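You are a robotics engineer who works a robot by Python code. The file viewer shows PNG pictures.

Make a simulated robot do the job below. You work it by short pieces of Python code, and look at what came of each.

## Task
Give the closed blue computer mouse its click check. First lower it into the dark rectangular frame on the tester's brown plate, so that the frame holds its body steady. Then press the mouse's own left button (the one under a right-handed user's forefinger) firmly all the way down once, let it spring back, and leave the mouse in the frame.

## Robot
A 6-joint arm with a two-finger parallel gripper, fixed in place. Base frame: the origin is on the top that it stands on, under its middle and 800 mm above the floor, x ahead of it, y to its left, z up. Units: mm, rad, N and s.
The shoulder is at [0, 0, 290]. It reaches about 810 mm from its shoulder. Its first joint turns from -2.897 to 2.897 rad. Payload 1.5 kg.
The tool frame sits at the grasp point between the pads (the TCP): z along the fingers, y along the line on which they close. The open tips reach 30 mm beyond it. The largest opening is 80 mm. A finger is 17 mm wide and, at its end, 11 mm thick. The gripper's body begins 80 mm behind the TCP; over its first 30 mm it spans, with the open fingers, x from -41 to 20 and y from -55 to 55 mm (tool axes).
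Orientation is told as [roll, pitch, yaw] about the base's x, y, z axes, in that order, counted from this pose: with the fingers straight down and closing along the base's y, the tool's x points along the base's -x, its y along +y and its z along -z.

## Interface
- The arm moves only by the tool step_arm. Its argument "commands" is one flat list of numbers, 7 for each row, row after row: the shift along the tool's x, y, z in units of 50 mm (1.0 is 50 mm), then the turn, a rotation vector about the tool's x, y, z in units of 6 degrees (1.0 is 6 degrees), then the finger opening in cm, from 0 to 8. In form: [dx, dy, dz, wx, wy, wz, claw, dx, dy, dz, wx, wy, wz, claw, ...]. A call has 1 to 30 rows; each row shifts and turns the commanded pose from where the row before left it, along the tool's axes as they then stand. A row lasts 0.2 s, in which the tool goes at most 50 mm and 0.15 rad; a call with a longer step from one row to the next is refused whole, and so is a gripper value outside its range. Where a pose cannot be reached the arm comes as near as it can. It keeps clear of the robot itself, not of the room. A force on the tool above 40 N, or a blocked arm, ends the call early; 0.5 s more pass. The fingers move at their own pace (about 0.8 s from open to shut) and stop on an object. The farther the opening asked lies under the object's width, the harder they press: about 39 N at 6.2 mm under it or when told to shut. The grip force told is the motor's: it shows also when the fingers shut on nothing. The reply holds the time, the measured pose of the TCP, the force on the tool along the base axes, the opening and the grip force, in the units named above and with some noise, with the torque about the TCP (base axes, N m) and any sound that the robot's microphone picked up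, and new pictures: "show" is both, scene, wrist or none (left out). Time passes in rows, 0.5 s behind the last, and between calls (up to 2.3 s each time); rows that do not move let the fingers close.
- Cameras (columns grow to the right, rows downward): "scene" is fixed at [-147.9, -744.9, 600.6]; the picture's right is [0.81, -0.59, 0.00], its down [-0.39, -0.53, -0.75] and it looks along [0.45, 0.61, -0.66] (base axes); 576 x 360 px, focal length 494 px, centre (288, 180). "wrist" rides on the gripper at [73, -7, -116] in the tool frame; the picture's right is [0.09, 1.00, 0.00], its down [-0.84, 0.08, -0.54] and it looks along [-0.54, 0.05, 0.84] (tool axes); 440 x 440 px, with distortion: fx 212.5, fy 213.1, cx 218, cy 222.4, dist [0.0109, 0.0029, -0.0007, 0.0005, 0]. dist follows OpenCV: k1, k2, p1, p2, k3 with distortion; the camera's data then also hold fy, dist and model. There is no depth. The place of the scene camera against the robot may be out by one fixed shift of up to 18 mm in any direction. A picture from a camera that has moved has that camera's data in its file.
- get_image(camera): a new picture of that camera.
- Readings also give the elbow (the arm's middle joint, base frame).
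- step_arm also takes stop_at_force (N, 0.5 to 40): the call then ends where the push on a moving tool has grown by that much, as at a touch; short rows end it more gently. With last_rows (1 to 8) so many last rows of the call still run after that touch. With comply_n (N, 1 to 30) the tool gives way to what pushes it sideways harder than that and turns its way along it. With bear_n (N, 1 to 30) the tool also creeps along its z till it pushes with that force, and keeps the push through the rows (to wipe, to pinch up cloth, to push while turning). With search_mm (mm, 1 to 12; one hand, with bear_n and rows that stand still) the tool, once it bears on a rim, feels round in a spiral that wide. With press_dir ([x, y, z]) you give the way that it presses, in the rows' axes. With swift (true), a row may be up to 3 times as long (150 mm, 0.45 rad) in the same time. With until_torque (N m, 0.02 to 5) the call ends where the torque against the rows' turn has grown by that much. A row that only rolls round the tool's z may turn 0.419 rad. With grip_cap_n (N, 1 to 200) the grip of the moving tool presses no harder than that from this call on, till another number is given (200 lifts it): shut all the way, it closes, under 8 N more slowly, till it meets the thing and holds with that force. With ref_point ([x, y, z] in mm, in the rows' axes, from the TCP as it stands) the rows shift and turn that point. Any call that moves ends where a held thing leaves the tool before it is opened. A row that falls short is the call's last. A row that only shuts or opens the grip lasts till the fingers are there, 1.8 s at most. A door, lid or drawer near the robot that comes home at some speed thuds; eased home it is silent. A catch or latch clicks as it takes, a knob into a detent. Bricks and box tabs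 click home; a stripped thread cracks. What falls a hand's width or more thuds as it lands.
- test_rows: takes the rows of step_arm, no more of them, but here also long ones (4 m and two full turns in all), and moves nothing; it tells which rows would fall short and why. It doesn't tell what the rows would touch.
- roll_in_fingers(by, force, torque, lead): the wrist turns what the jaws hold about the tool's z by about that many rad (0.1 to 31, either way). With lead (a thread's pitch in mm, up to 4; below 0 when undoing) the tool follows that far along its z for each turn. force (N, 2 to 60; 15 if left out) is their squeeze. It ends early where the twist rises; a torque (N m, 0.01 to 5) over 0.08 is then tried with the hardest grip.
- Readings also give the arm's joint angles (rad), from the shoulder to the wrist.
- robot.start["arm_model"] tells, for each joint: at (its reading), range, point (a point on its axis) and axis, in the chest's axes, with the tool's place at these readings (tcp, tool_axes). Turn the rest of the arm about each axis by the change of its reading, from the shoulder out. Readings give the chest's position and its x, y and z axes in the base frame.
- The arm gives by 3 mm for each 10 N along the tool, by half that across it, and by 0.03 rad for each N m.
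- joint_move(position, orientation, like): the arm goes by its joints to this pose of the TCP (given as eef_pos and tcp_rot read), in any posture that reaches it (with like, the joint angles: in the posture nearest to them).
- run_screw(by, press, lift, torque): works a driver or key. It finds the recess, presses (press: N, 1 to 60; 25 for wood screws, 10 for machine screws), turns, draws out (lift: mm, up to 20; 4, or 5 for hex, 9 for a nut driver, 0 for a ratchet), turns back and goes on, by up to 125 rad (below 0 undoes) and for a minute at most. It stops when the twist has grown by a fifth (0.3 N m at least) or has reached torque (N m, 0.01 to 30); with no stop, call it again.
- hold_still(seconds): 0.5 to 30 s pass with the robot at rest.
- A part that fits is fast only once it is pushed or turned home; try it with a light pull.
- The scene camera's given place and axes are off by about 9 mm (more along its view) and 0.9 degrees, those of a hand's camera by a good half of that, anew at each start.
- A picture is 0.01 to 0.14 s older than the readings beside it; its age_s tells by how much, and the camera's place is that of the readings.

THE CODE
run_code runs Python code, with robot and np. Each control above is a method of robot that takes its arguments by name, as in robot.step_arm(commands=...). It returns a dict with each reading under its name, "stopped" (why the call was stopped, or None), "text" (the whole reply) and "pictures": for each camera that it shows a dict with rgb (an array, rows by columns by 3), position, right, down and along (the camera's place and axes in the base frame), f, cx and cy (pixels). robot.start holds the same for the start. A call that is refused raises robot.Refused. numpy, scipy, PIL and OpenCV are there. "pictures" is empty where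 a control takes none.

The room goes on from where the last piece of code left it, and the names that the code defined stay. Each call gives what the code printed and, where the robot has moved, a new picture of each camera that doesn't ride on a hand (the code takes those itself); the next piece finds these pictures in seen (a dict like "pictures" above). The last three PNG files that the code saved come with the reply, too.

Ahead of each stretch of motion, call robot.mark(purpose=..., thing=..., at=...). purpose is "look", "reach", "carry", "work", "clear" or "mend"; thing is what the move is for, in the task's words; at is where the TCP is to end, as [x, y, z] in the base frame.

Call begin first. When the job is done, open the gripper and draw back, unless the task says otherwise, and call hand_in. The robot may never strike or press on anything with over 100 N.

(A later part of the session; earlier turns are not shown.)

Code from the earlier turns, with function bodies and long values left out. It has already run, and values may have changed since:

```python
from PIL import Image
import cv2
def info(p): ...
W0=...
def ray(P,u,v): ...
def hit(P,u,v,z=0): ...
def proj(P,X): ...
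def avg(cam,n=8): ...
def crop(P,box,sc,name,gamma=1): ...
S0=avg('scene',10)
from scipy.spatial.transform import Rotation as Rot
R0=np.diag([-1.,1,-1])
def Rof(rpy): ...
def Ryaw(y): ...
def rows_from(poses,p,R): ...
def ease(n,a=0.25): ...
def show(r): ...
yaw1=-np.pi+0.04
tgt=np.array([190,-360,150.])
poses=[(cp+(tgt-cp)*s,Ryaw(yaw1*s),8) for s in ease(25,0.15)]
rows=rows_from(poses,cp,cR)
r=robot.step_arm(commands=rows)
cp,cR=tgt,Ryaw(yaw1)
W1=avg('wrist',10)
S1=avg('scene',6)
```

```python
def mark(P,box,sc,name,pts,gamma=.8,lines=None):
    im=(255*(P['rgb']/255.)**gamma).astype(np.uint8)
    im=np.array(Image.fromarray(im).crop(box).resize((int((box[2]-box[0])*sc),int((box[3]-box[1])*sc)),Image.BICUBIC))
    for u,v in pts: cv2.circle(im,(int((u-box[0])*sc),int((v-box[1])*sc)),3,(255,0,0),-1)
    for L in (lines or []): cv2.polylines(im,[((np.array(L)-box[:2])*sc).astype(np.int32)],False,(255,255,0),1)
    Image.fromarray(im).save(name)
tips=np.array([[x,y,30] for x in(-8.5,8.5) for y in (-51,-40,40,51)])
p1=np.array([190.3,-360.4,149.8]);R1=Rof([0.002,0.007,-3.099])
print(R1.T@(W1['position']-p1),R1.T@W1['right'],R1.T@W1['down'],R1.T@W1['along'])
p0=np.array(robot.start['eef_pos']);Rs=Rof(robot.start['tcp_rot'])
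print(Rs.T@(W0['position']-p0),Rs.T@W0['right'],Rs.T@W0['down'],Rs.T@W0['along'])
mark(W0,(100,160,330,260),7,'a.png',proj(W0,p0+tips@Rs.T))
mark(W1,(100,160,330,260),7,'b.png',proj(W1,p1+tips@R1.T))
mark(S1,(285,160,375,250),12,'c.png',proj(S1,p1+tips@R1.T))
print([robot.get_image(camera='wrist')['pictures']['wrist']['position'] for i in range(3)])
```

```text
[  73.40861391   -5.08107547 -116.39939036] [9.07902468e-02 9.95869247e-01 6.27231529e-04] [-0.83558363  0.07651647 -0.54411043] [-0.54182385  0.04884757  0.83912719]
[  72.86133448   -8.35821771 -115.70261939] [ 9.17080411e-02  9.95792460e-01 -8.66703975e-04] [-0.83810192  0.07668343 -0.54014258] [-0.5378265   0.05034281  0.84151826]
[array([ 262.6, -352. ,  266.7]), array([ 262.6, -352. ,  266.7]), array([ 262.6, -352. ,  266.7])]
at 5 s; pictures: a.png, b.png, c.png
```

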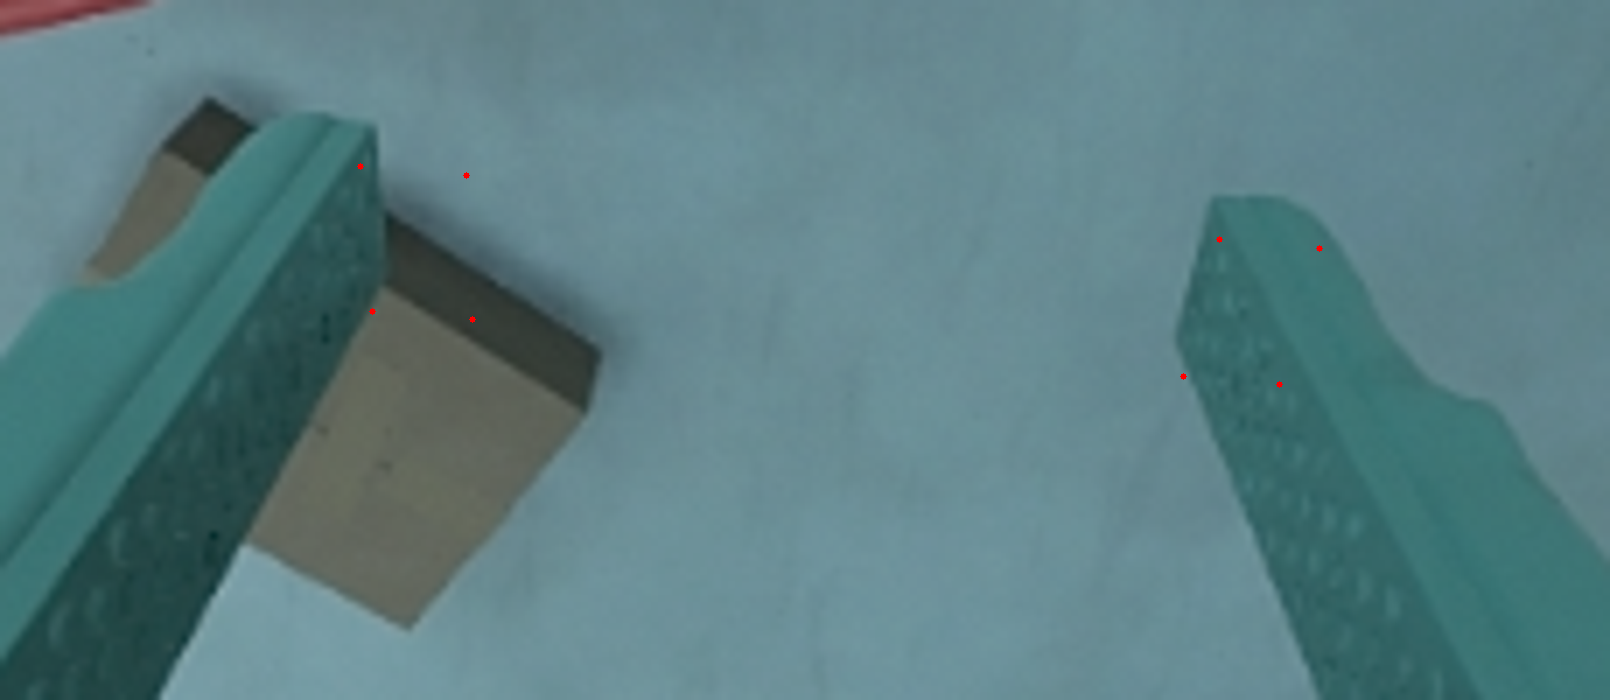

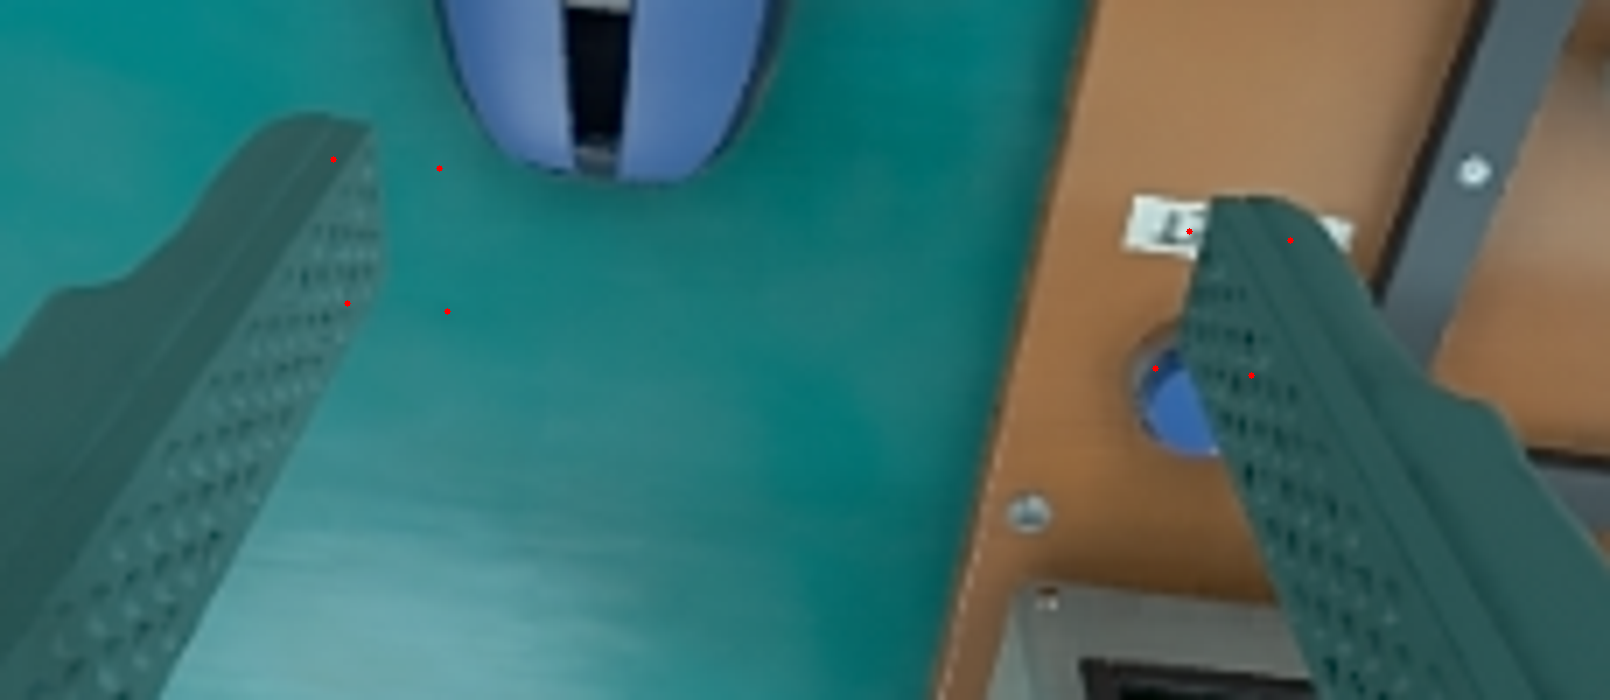

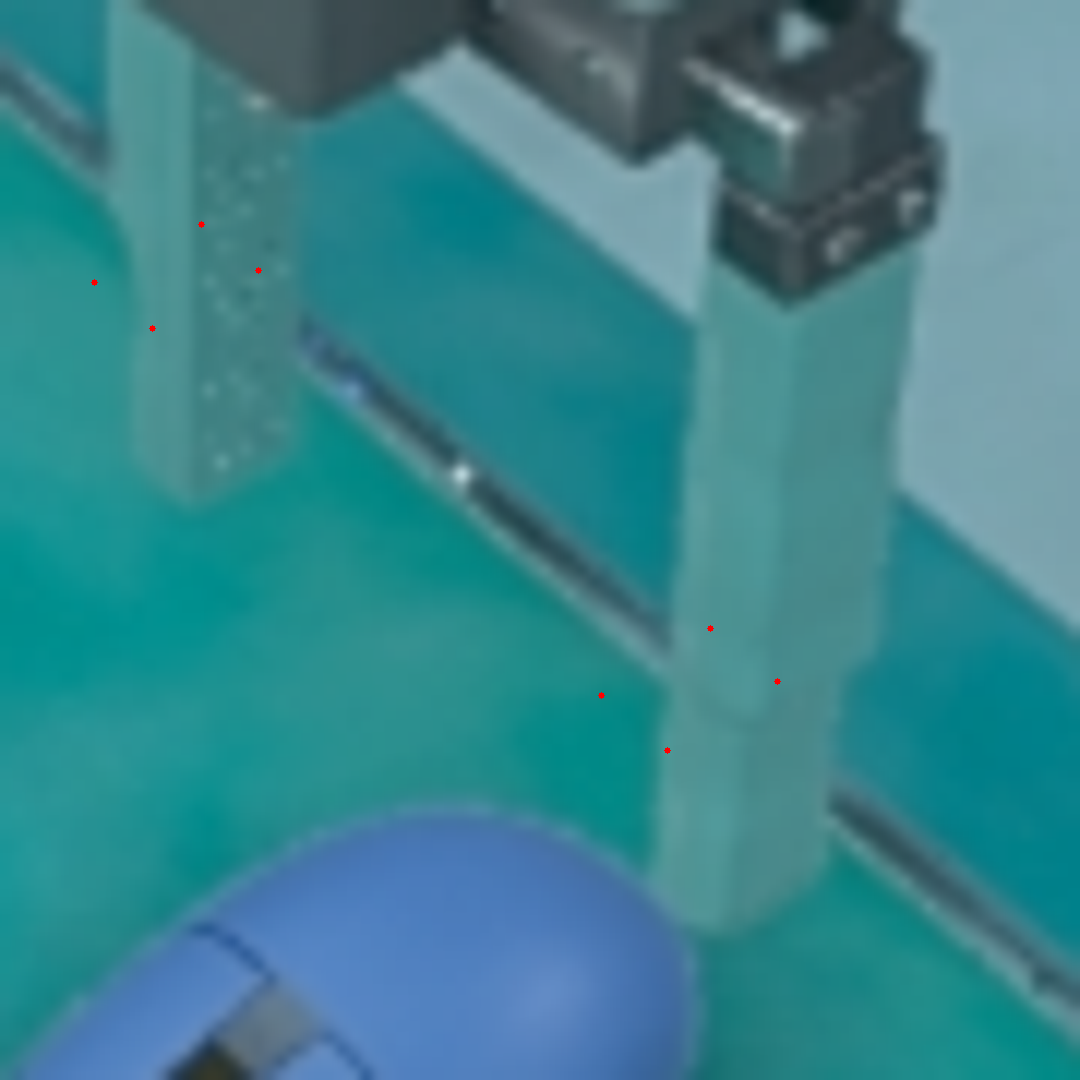

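```python
from scipy.optimize import least_squares
def orth(M):
    U,_,V=np.linalg.svd(M); return U@V
Mn=orth(np.array([[.0912,.9958,0],[-.8368,.0766,-.5421],[-.5398,.0496,.8403]]).T); tn=np.array([73.1,-6.8,-116.])
def camR(P): return orth(np.array([P['right'],P['down'],P['along']]).T)
def toolpose(P):
    R=camR(P)@Mn.T; return P['position']-R@tn,R
def rpy(R): return Rot.from_matrix(R@R0.T).as_euler('xyz')
for P in (W0,W1):
    p,R=toolpose(P); print(p,rpy(R))
def meanpose(L): return np.mean([l[0] for l in L],0), orth(np.mean([l[1] for l in L],0))
def rd(r): return np.array(r['eef_pos'],float),Rof(r['tcp_rot'])
views={'W0':meanpose([toolpose(W0),rd(robot.start)]),'W1':meanpose([toolpose(W1),rd(r)])}
obs=[]  # view, name, u, v, sigma
def add(view,o,sc,d,sig=0.4):
    for n,(u,v) in d.items(): obs.append((view,n,o[0]+u/sc,o[1]+v/sc,sig))
add('W1',(230,80),7,dict(pc=(305,88),ps=(347,180),sA=(722,329),sB=(1254,404),sM=(564,731),pin1=(755,647),pin2=(987,677),oA=(695,268),oB=(1320,360),iA=(745,387),iB=(1175,447)))
add('S',(290,255),8,dict(pc=(667,98),ps=(664,155),sA=(852,367),sB=(1215,705),sM=(590,549),pin1=(767,556),pin2=(940,722),oA=(852,328),oB=(1272,715),iA=(852,418),iB=(1152,700)))
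add('W1',(0,0),3,dict(k1=(907,124),k2=(780,101),k3=(484,47),k4=(258,1)),.5)
add('W0',(0,0),2.5,dict(k1=(20,82),k2=(107,94),k3=(291,120),k4=(416,136),k5=(520,150),k6=(1003,200)),.5)
add('S',(0,0),3,dict(k1=(1201,802),k2=(1149,754),k3=(1038,659),k4=(970,598),k5=(914,553),k6=(697,364)),.5)
add('W1',(140,70),10,dict(g1=(408,812),g2=(503,826),g3=(410,905),g4=(498,915),lro=(708,845),lfi=(487,1152),rfi=(420,1140)),.6)
add('S',(260,210),12,dict(g1=(578,378),g2=(622,430),g3=(515,437),g4=(555,482),lro=(722,568),lfi=(355,652),rfi=(318,612)),.6)
fing_w=[(1,-1,372,125),(-1,-1,386,278),(1,1,1213,197),(-1,1,1175,340)]
# scene finger obs: view, x sign, y(abs extra), u,v
fing_s=[('W1',-1,-1,0,285+192/12,160+508/12),('W1',1,-1,0,285+298/12,160+450/12),('W1',-1,1,0,285+652/12,160+885/12),
        ('W0',1,1,0,972/3,165/3),('W0',-1,1,0,992/3,157/3),('W0',1,-1,0,1065/3,219/3)]
def mk(base,pos,R):
    P=dict(base);P['position']=pos;P['right'],P['down'],P['along']=R.T;return P
def solve(extra=None,verbose=True):
    names=sorted({o[1] for o in obs}); vn=list(views)
    def cams(x):
        tm=tn+Mn@x[0:3]; Rm=Mn@Rot.from_rotvec(x[3:6]).as_matrix()
        C={'S':mk(S0,S0['position']+camR(S0)@x[6:9],camR(S0)@Rot.from_rotvec(x[9:12]).as_matrix()),'T':mk(W0,tm,Rm)};T={}
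        for i,v in enumerate(vn):
            d=x[15+6*i:21+6*i]; p=views[v][0]+d[:3]; R=Rot.from_rotvec(d[3:]).as_matrix()@views[v][1]
            T[v]=(p,R); C[v]=mk(globals()[v],p+R@tm,R@Rm)
        return C,T
    n0=15+6*len(vn)
    sig=np.array([4,4,10,.008,.008,.008,12,12,18,.014,.014,.014,.7,1.5,.3]+[.4,.4,.4,.003,.003,.003]*len(vn))
    C,T=cams(np.zeros(n0))
    X0=[]
    for n in names:
        o=[o for o in obs if o[1]==n][0]; X0+=list(hit(C[o[0]],o[2],o[3],15))
    def f(x):
        C,T=cams(x); X=dict(zip(names,x[n0:].reshape(-1,3))); res=[x[:n0]/sig]
        for v,n,u,w,s in obs: res.append((proj(C[v],X[n])[0]-(u,w))/s)
        h,tz,hw=40+x[12],30+x[13],8.5+x[14]
        for a,b,u,w in fing_w: res.append((proj(C['T'],np.array([a*hw,b*h,tz]))[0]-(100+u/7,160+w/7))/.5)
        for v,a,b,e,u,w in fing_s: res.append((proj(C['S'],T[v][0]+T[v][1]@[a*hw,b*(h+e),tz])[0]-(u,w))/.7)
        res.append([X[k][2]/1.0 for k in names if k[0]=='k'])
        if extra: res.append(extra(X))
        return np.concatenate(res)
    s=least_squares(f,np.r_[np.zeros(n0),X0],x_scale=np.r_[sig,np.ones(len(X0))],loss='soft_l1',f_scale=2)
    x=s.x; C,T=cams(x); X=dict(zip(names,x[n0:].reshape(-1,3)))
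    sd=np.sqrt(np.diag(np.linalg.pinv(s.jac.T@s.jac)))
    if verbose:
        np.set_printoptions(suppress=True,precision=3,linewidth=150)
        print('cost',s.cost,len(s.fun)-len(x)); print(x[:15]); print(sd[:15]); print(x[15:n0].reshape(-1,6))
        for i,n in enumerate(names): print(n,X[n].round(1),sd[n0+3*i:n0+3*i+3].round(1))
        rr=s.fun[n0:n0+2*len(obs)].reshape(-1,2)
        for o,e in zip(obs,rr):
            if np.abs(e).max()>2: print('out',o[:2],e)
        print(s.fun[n0+2*len(obs):].round(1))
    return C,T,X,x
C,T,X,xx=solve()
```

```text
[ 385.86311371 -165.25210897  243.63675255] [-0.00138497 -0.00062977  0.00148363]
[ 190.39654258 -362.02435348  150.37277587] [ 1.49764154e-03  4.63454253e-03 -3.09945290e+00]
cost 8.052865910697761 58
[  3.45    2.764  13.13   -0.001   0.     -0.001  -3.065 -11.749   7.685   0.014  -0.001  -0.003   0.631  -0.969  -0.299]
[0.628 0.789 1.505 0.004 0.004 0.003 3.04  3.667 4.12  0.004 0.004 0.003 0.308 1.141 0.17 ]
[[ 0.025 -0.058 -0.021 -0.    -0.     0.001]
 [-0.028  0.047  0.086  0.    -0.    -0.   ]]
g1 [ 193.2 -326.2   34.1] [0.8 0.8 1.6]
g2 [ 192.9 -335.8   33.1] [0.8 0.8 1.5]
g3 [ 182.6 -326.3   30.1] [0.8 0.8 1.5]
g4 [ 182.5 -335.5   29.6] [0.8 0.8 1.5]
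iA [ 226.8 -486.2   17.7] [0.8 1.1 1.1]
iB [ 226.8 -554.7   17.7] [0.9 1.4 1.2]
k1 [ 297.4 -429.3   -0.3] [0.7 0.9 0.7]
k2 [ 297.5 -389.3   -0. ] [0.7 0.7 0.7]
k3 [ 297.4 -300.3   -0. ] [0.6 0.6 0.7]
k4 [ 297.5 -237.3    0.2] [0.6 0.7 0.7]
k5 [ 297.8 -183.2   -0.4] [0.8 0.8 0.8]
k6 [296.8  78.2   0.1] [1.4 2.  0.9]
lfi [ 150.6 -335.1   18.3] [0.9 0.9 1.5]
lro [ 192.2 -357.2   26.8] [0.8 0.8 1.5]
oA [ 241.1 -472.3   17.1] [0.8 1.  1.1]
oB [ 240.8 -568.3   17.8] [1.  1.5 1.2]
pc [ 255.2 -411.3   11.5] [0.7 0.8 1.2]
pin1 [ 190.7 -500.6   25.1] [0.9 1.1 1.2]
pin2 [ 190.9 -539.5   25.5] [0.9 1.3 1.2]
ps [ 245.2 -420.6   11. ] [0.7 0.8 1.2]
rfi [ 150.8 -327.    18. ] [0.9 0.9 1.5]
sA [ 234.  -478.9   18.5] [0.8 1.  1.1]
sB [ 234.  -561.8   18.7] [1.  1.4 1.2]
sM [ 170.8 -479.1   18.5] [0.9 1.1 1.2]
[ 0.6 -0.4  0.  -0.1 -0.4 -0.2 -0.   0.7 -0.1 -0.5 -0.3 -0.5  0.4  0.7 -0.6 -0.1  0.3  0.1  0.1 -0.  -0.3 -0.  -0.   0.2 -0.4  0.1]
at 5 s; pictures: none, as the robot has not moved
```

```python
def rect(P,z,xr,yr,sc,name=None,gamma=.8,grid=10):
    xs=np.arange(xr[0],xr[1],1/sc); ys=np.arange(yr[1],yr[0],-1/sc)
    G=np.stack(list(np.meshgrid(xs,ys))+[np.full((len(ys),len(xs)),z,float)],-1)
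    uv=proj(P,G.reshape(-1,3)).reshape(len(ys),len(xs),2).astype(np.float32)-.5
    im=cv2.remap(P['rgb'],uv[...,0],uv[...,1],cv2.INTER_CUBIC)
    out=(255*(im/255.)**gamma).astype(np.uint8)
    if name:
        o=out.copy()
        for x in range(int(np.ceil(xr[0]/grid)*grid),xr[1],grid):
            u=int((x-xr[0])*sc); cv2.line(o,(u,0),(u,len(ys)),(255,255,0),1); cv2.putText(out,str(x),(u+2,14),0,.5,(255,255,255),1)
        for y in range(int(np.ceil(yr[0]/grid)*grid),yr[1],grid):
            v=int((yr[1]-y)*sc); cv2.line(o,(0,v),(len(xs),v),(255,255,0),1); cv2.putText(out,str(y),(2,v-2),0,.5,(255,255,255),1)
        Image.fromarray((out*.75+o*.25).astype(np.uint8)).save(name)
    return im
rect(C['W1'],10,(130,270),(-380,-280),9,'a.png')
rect(C['S'],8,(130,290),(-380,-260),8,'b.png')
rect(C['W1'],18,(40,270),(-650,-400),5,'c.png');
```

```text
at 5 s; pictures: a.png, b.png, c.png
```

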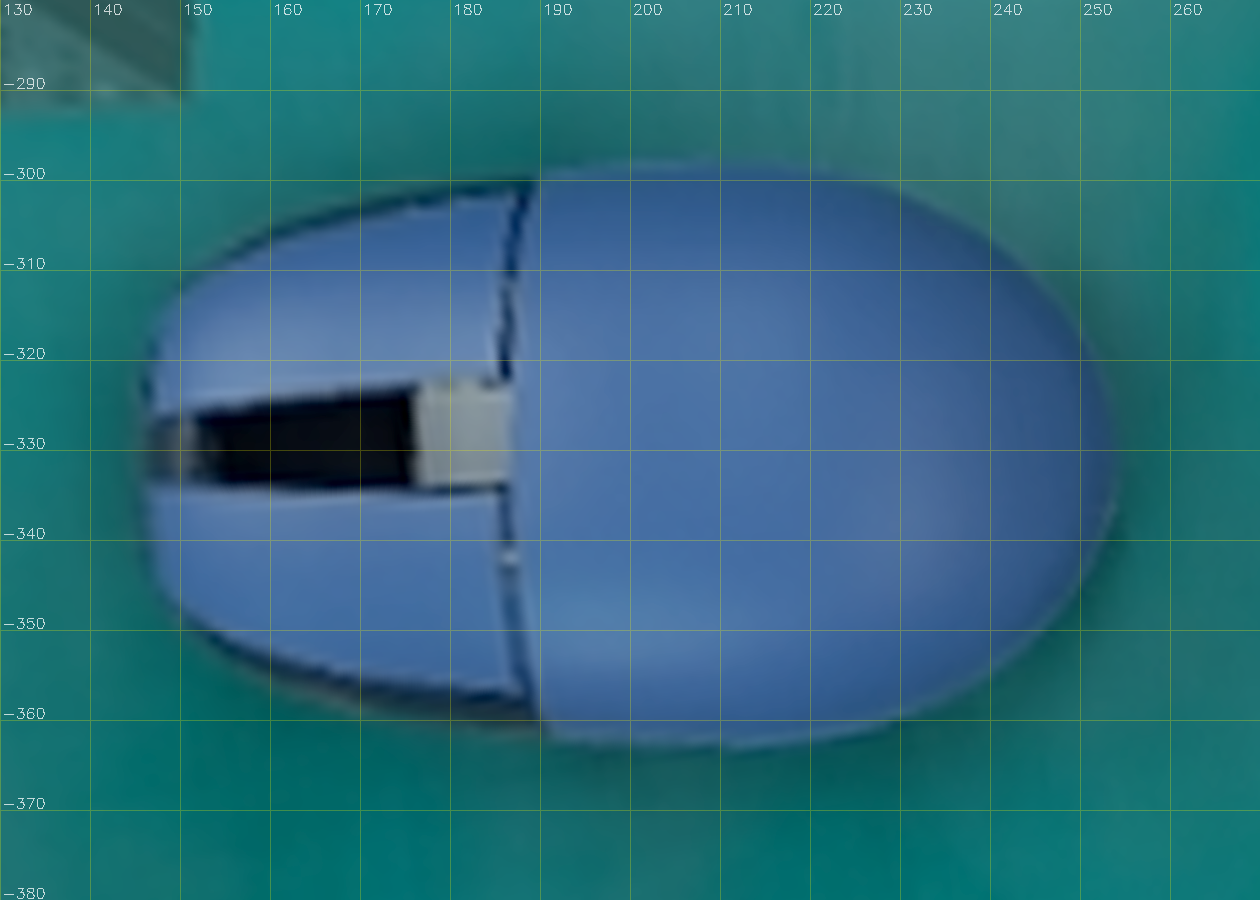

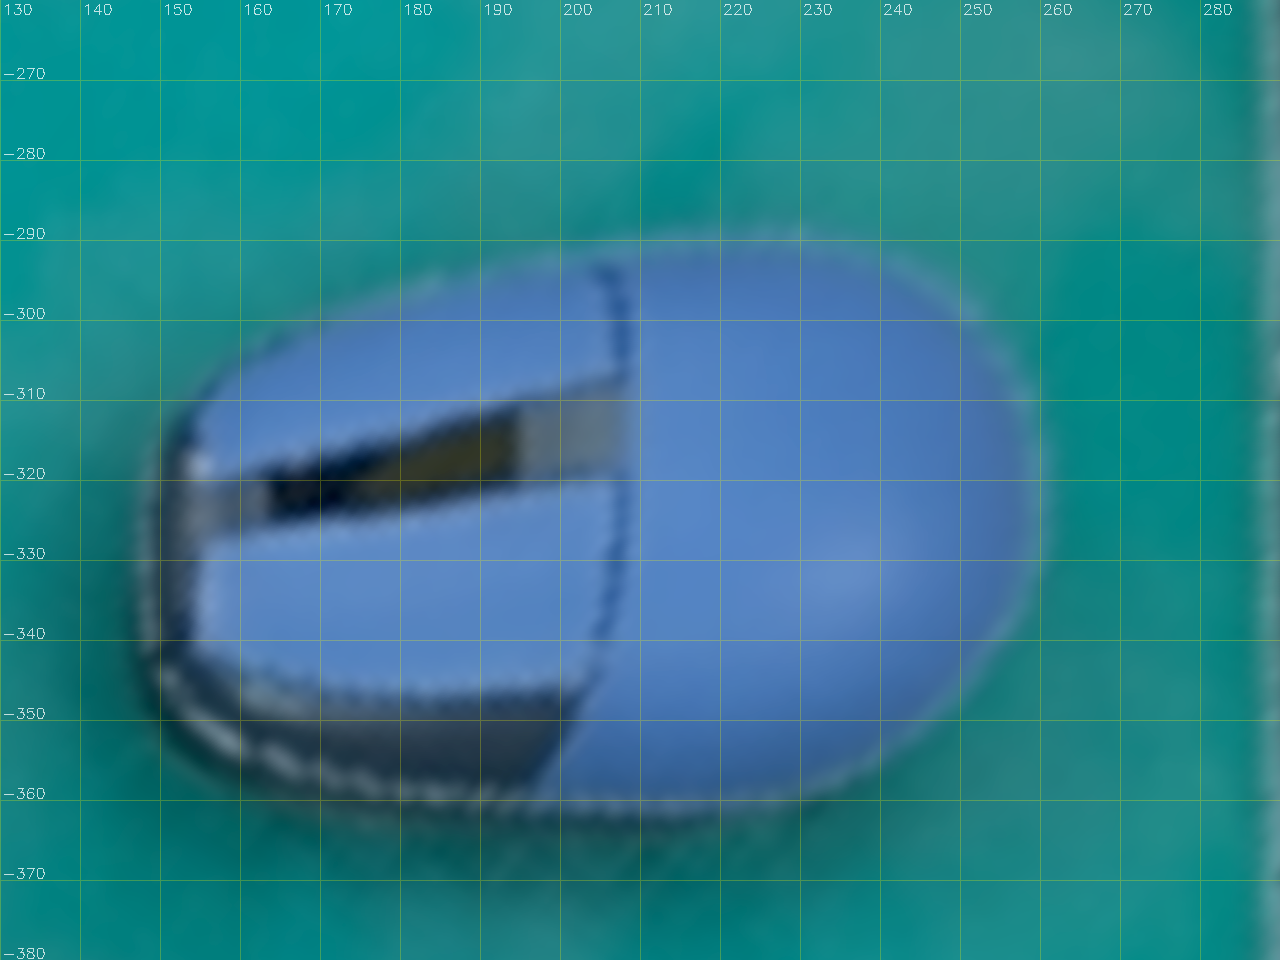

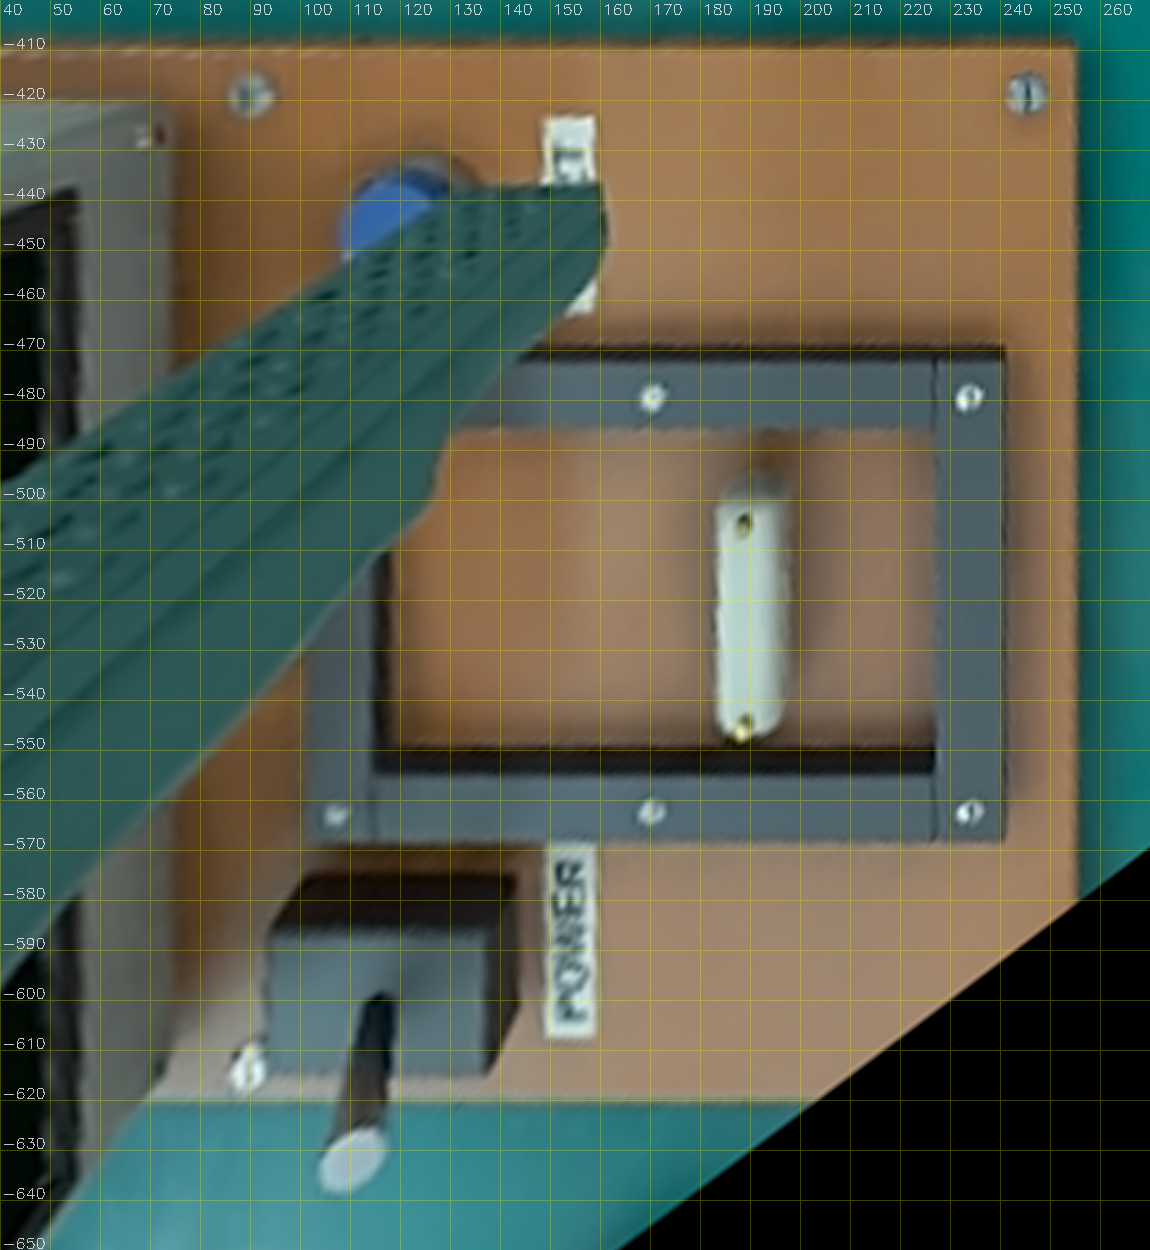

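```python
from scipy.spatial.transform import Slerp
def line(tgt,Q,g,n,a=.25,p=None,R=None):
    p=cp if p is None else p; R=cR if R is None else R
    sl=Slerp([0,1],Rot.from_matrix([R,Q]))
    return [(p+(np.array(tgt,float)-p)*s,sl(min(s,1)).as_matrix(),g) for s in ease(n,a)]
def run(poses,**k):
    global cp,cR
    r=robot.step_arm(commands=rows_from(poses,cp,cR),**k); show(r)
    if r['stopped']: cp,cR=rd(r); print('STOPPED',r['stopped'])
    else: cp,cR=np.array(poses[-1][0],float),poses[-1][1]
    return r
Q=Ryaw(-np.pi)
robot.mark(purpose='reach',thing='blue computer mouse',at=[206,-330.7,40])
r=run(line([206,-330.5,82],Q,8,6,.3))
W2=avg('wrist',10); S2=avg('scene',8)
views['W2']=meanpose([toolpose(W2),rd(r)]); print(toolpose(W2)[0],rpy(toolpose(W2)[1]))
C,T,X,xx=solve(verbose=False)
mark(C['W2'],(0,0,440,440),3,'a.png',proj(C['W2'],np.array(list(X.values()))))
rect(C['W2'],10,(130,270),(-380,-280),9,'b.png');
```

```text
t: 6.8
eef_pos: [206.3, -330.3, 82.2]
tcp_rot: [0.0, -0.003, -3.138]
contact_force: [0.3, 0.6, 0.0]
moment: [-0.02, 0.01, -0.01]
gripper_width: 80.1
gripper_force: 0.0
joint angles: [1.012, 0.632, 0.0, 1.878, -0.195, 0.738, 1.939]
elbow: [103.8, -173.1, 515.7]
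joints allow a turn about the tool's z of: [1.047, -4.887]
chest position: [0.6, -0.7, 290.9]
chest axes: [[1.0, 0.0, 0.0], [0.0, 1.0, 0.0], [0.0, 0.0, 1.0]]
[ 206.563 -331.755   81.098] [ 0.001 -0.004 -3.138]
at 7 s; pictures: scene, a.png, b.png
```

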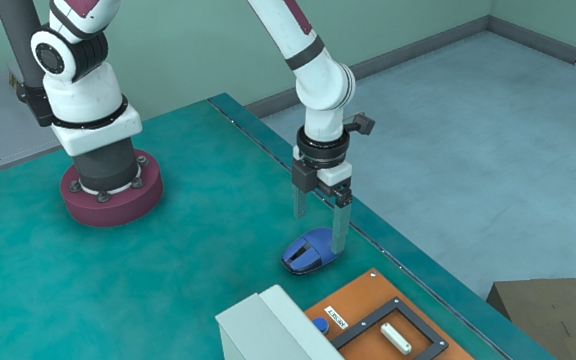

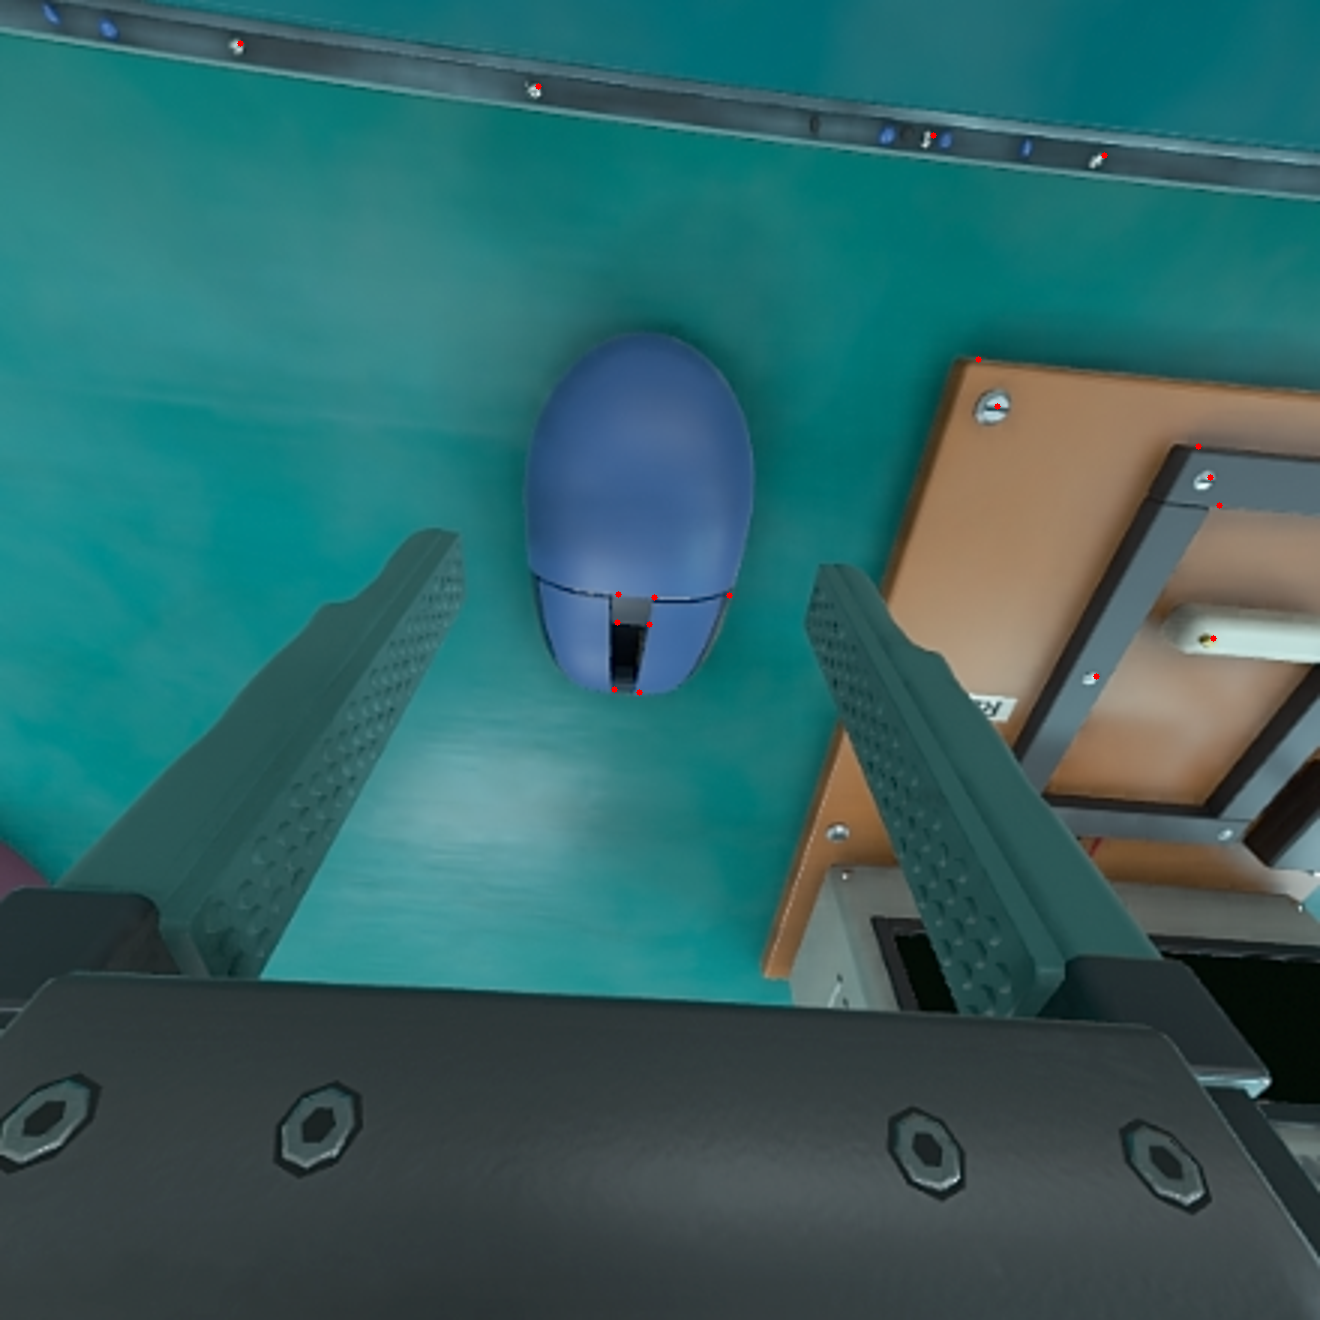

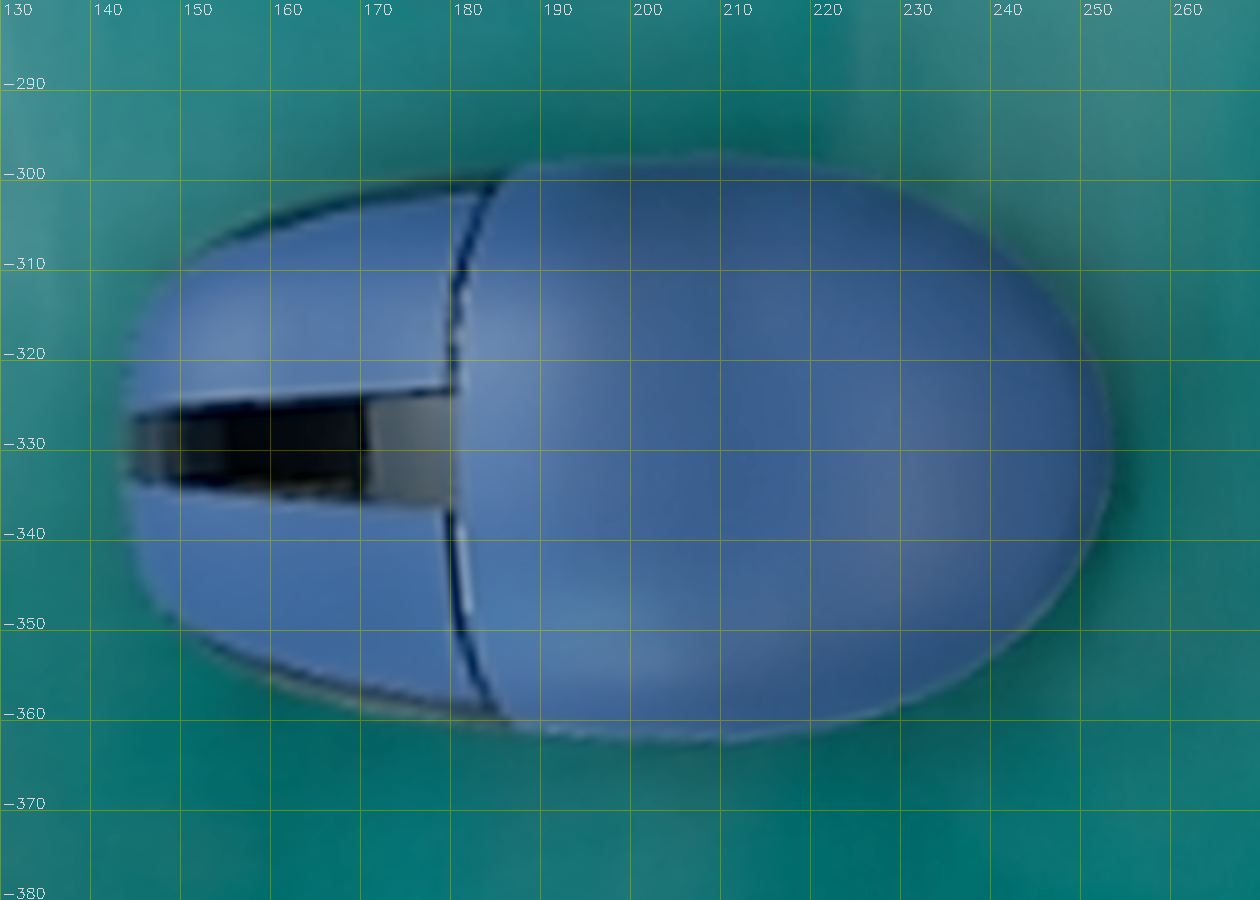

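```python
add('W2',(0,0),3,dict(k4=(237,46),k3=(534,90),k2=(927,139),k1=(1097,160),ps=(993,407),sA=(1204,480),sM=(1090,678),pin1=(1207,639),iA=(1211,507),pc=(971,360),g1=(613,595),g2=(652,598),g3=(613,622),g4=(647,625),lro=(723,598),lfi=(636,692),rfi=(613,690),sD=(1225,834),ps2=(838,832),iD=(1222,817),iDb=(1203,804),bs=(846,876)),.5)
add('W1',(230,80),7,dict(sD=(853,1082),ps2=(119,1072),iD=(835,1047),iDb=(815,1025),bs=(138,1161)),.5)
views['W2']=meanpose([toolpose(W2),rd(r),rd(r),(cp,cR)])
views['W1']=meanpose([toolpose(W1)]+[(np.array([190.6,-360.8,149.6]),Rof([0.002,0.007,-3.099]))]*2+[(np.array([190,-360,150.]),Ryaw(yaw1))])
views['W0']=meanpose([toolpose(W0)]+[rd(robot.start)]*3)
C,T,X,xx=solve()
rect(C['W2'],10,(130,270),(-380,-280),9,'b.png');
```

```text
cost 13.479302274724036 97
[  3.522   2.725  12.783  -0.001  -0.      0.     -4.005 -11.597   8.127   0.015  -0.001  -0.002   0.721  -0.924  -0.281]
[0.58  0.73  1.162 0.004 0.003 0.002 2.945 3.426 3.454 0.004 0.004 0.003 0.27  0.999 0.166]
[[ 0.004  0.012 -0.036  0.001 -0.    -0.   ]
 [-0.115  0.317  0.082  0.002  0.    -0.001]
 [ 0.108 -0.346  0.017 -0.001 -0.001  0.001]]
bs [  68.3 -425.9   18. ] [2.9 1.5 3.1]
g1 [ 192.9 -324.9   33.8] [0.6 0.5 1.2]
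g2 [ 192.6 -335.2   33.2] [0.6 0.5 1.2]
g3 [ 182.3 -325.2   29.8] [0.7 0.5 1.2]
g4 [ 182.2 -334.7   29.7] [0.7 0.5 1.2]
iA [ 226.2 -485.3   17.4] [0.7 0.9 1. ]
iB [ 226.1 -553.8   17.5] [0.9 1.1 1.1]
iD [ 116.  -552.5   20.1] [2.1 2.9 2.8]
iDb [ 114.6 -553.    11.6] [2.1 2.9 2.9]
k1 [ 296.9 -428.5   -0.4] [0.6 0.7 0.7]
k2 [ 297.1 -388.4   -0. ] [0.5 0.6 0.7]
k3 [ 297.1 -299.4    0. ] [0.5 0.5 0.7]
k4 [ 297.4 -236.5    0.2] [0.5 0.6 0.7]
k5 [ 297.7 -182.3   -0.4] [0.7 0.8 0.8]
k6 [297.2  79.5   0.1] [1.4 1.7 0.9]
lfi [ 150.3 -334.    18. ] [0.8 0.6 1.2]
lro [ 191.5 -355.8   26.8] [0.6 0.5 1.2]
oA [ 240.6 -471.4   16.9] [0.7 0.8 1.1]
oB [ 240.1 -567.4   17.5] [0.9 1.2 1.1]
pc [ 255.  -410.3   10.9] [0.5 0.6 1. ]
pin1 [ 190.1 -499.7   25. ] [0.7 0.9 1. ]
pin2 [ 190.3 -538.6   25.3] [0.8 1.1 1.1]
ps [ 244.8 -419.8   11. ] [0.5 0.7 1. ]
ps2 [  85.4 -419.6   11.1] [2.7 1.4 3.2]
rfi [ 150.6 -326.3   18.1] [0.8 0.6 1.2]
sA [ 233.4 -478.1   18.6] [0.6 0.8 1. ]
sB [ 233.3 -560.9   18.5] [0.9 1.2 1.1]
sD [ 106.8 -560.7   18.6] [2.2 2.9 2.8]
sM [ 170.1 -478.1   18.5] [0.7 0.9 1. ]
[ 0.6 -0.3 -0.   0.  -0.5 -0.2 -0.1  0.6 -0.1 -0.5 -0.3 -0.5  0.5  0.8 -0.6 -0.1  0.2  0.1  0.2  0.  -0.4 -0.   0.   0.2 -0.4  0.1]
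at 7 s; pictures: b.png
```

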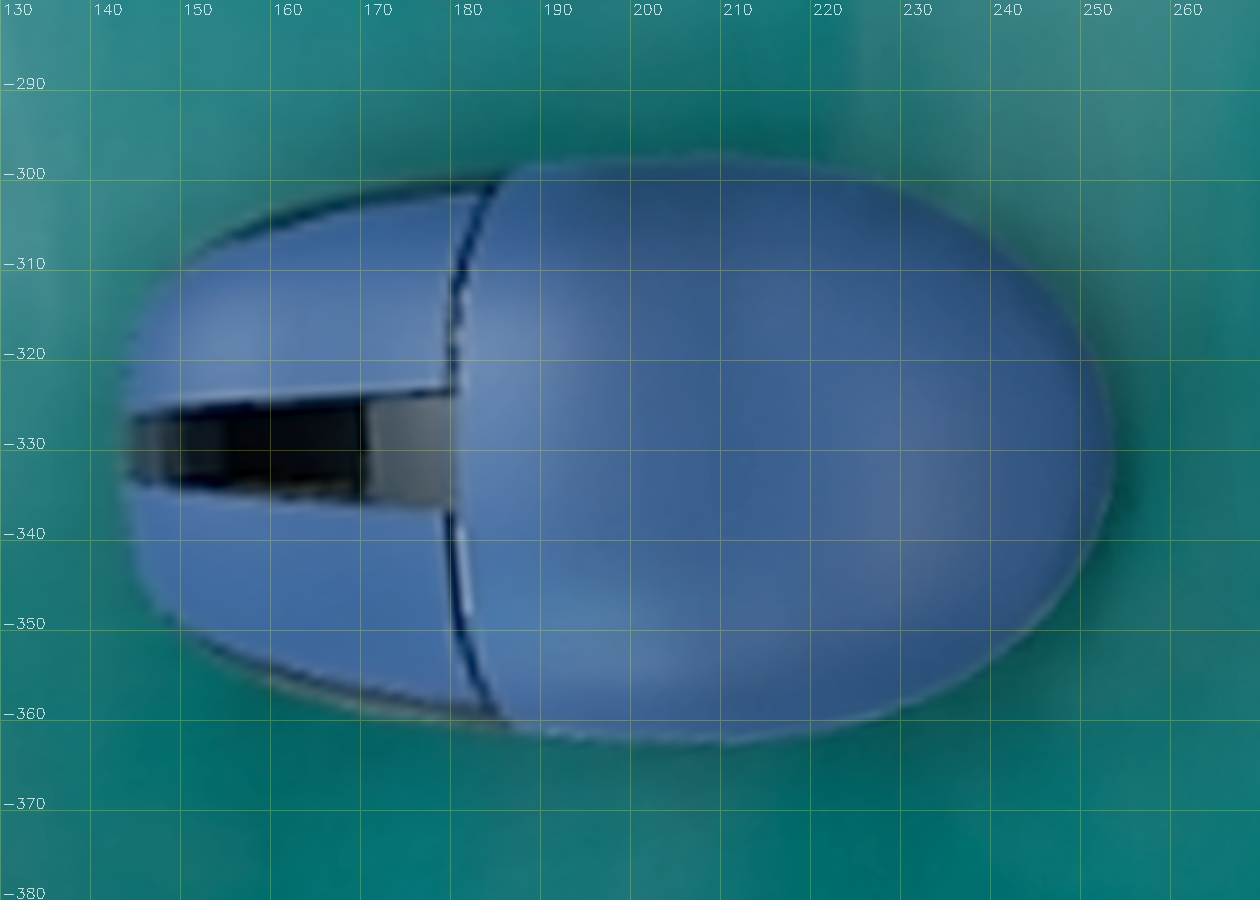

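```python
g=np.array([205.8,-329.9,39.5])
robot.mark(purpose='reach',thing='blue computer mouse',at=list(map(float,g)))
r=run(line(g,Q,8,6,.35)+[(g,Q,8),(g,Q,5.0),(g,Q,5.0)],grip_cap_n=22)
W3=avg('wrist',10); S3=avg('scene',8)
views['W3']=meanpose([toolpose(W3),rd(r),rd(r),(cp,cR)]); r3=r
C,T,X,xx=solve(verbose=False)
mark(C['W3'],(0,0,440,440),3,'a.png',proj(C['W3'],np.array(list(X.values()))))
rect(C['W3'],10,(130,270),(-380,-280),9,'b.png');
crop(S3,(260,210,360,290),12,'c.png')
```

```text
t: 9.6
eef_pos: [205.5, -330.8, 37.9]
tcp_rot: [0.0, -0.002, 3.136]
contact_force: [1.2, 0.1, -0.3]
mean force: [0.14, -0.15, 0.11]
moment: [0.01, -0.02, 0.0]
gripper_width: 63.0
gripper_force: 19.6
joint angles: [1.014, 0.74, 0.0, 1.88, -0.161, 0.609, 1.981]
elbow: [118.3, -190.7, 489.4]
joints allow a turn about the tool's z of: [1.047, -4.887]
chest position: [0.6, -0.7, 290.9]
chest axes: [[1.0, 0.0, 0.0], [0.0, 1.0, 0.0], [0.0, 0.0, 1.0]]
at 10 s; pictures: scene, a.png, b.png, c.png
```

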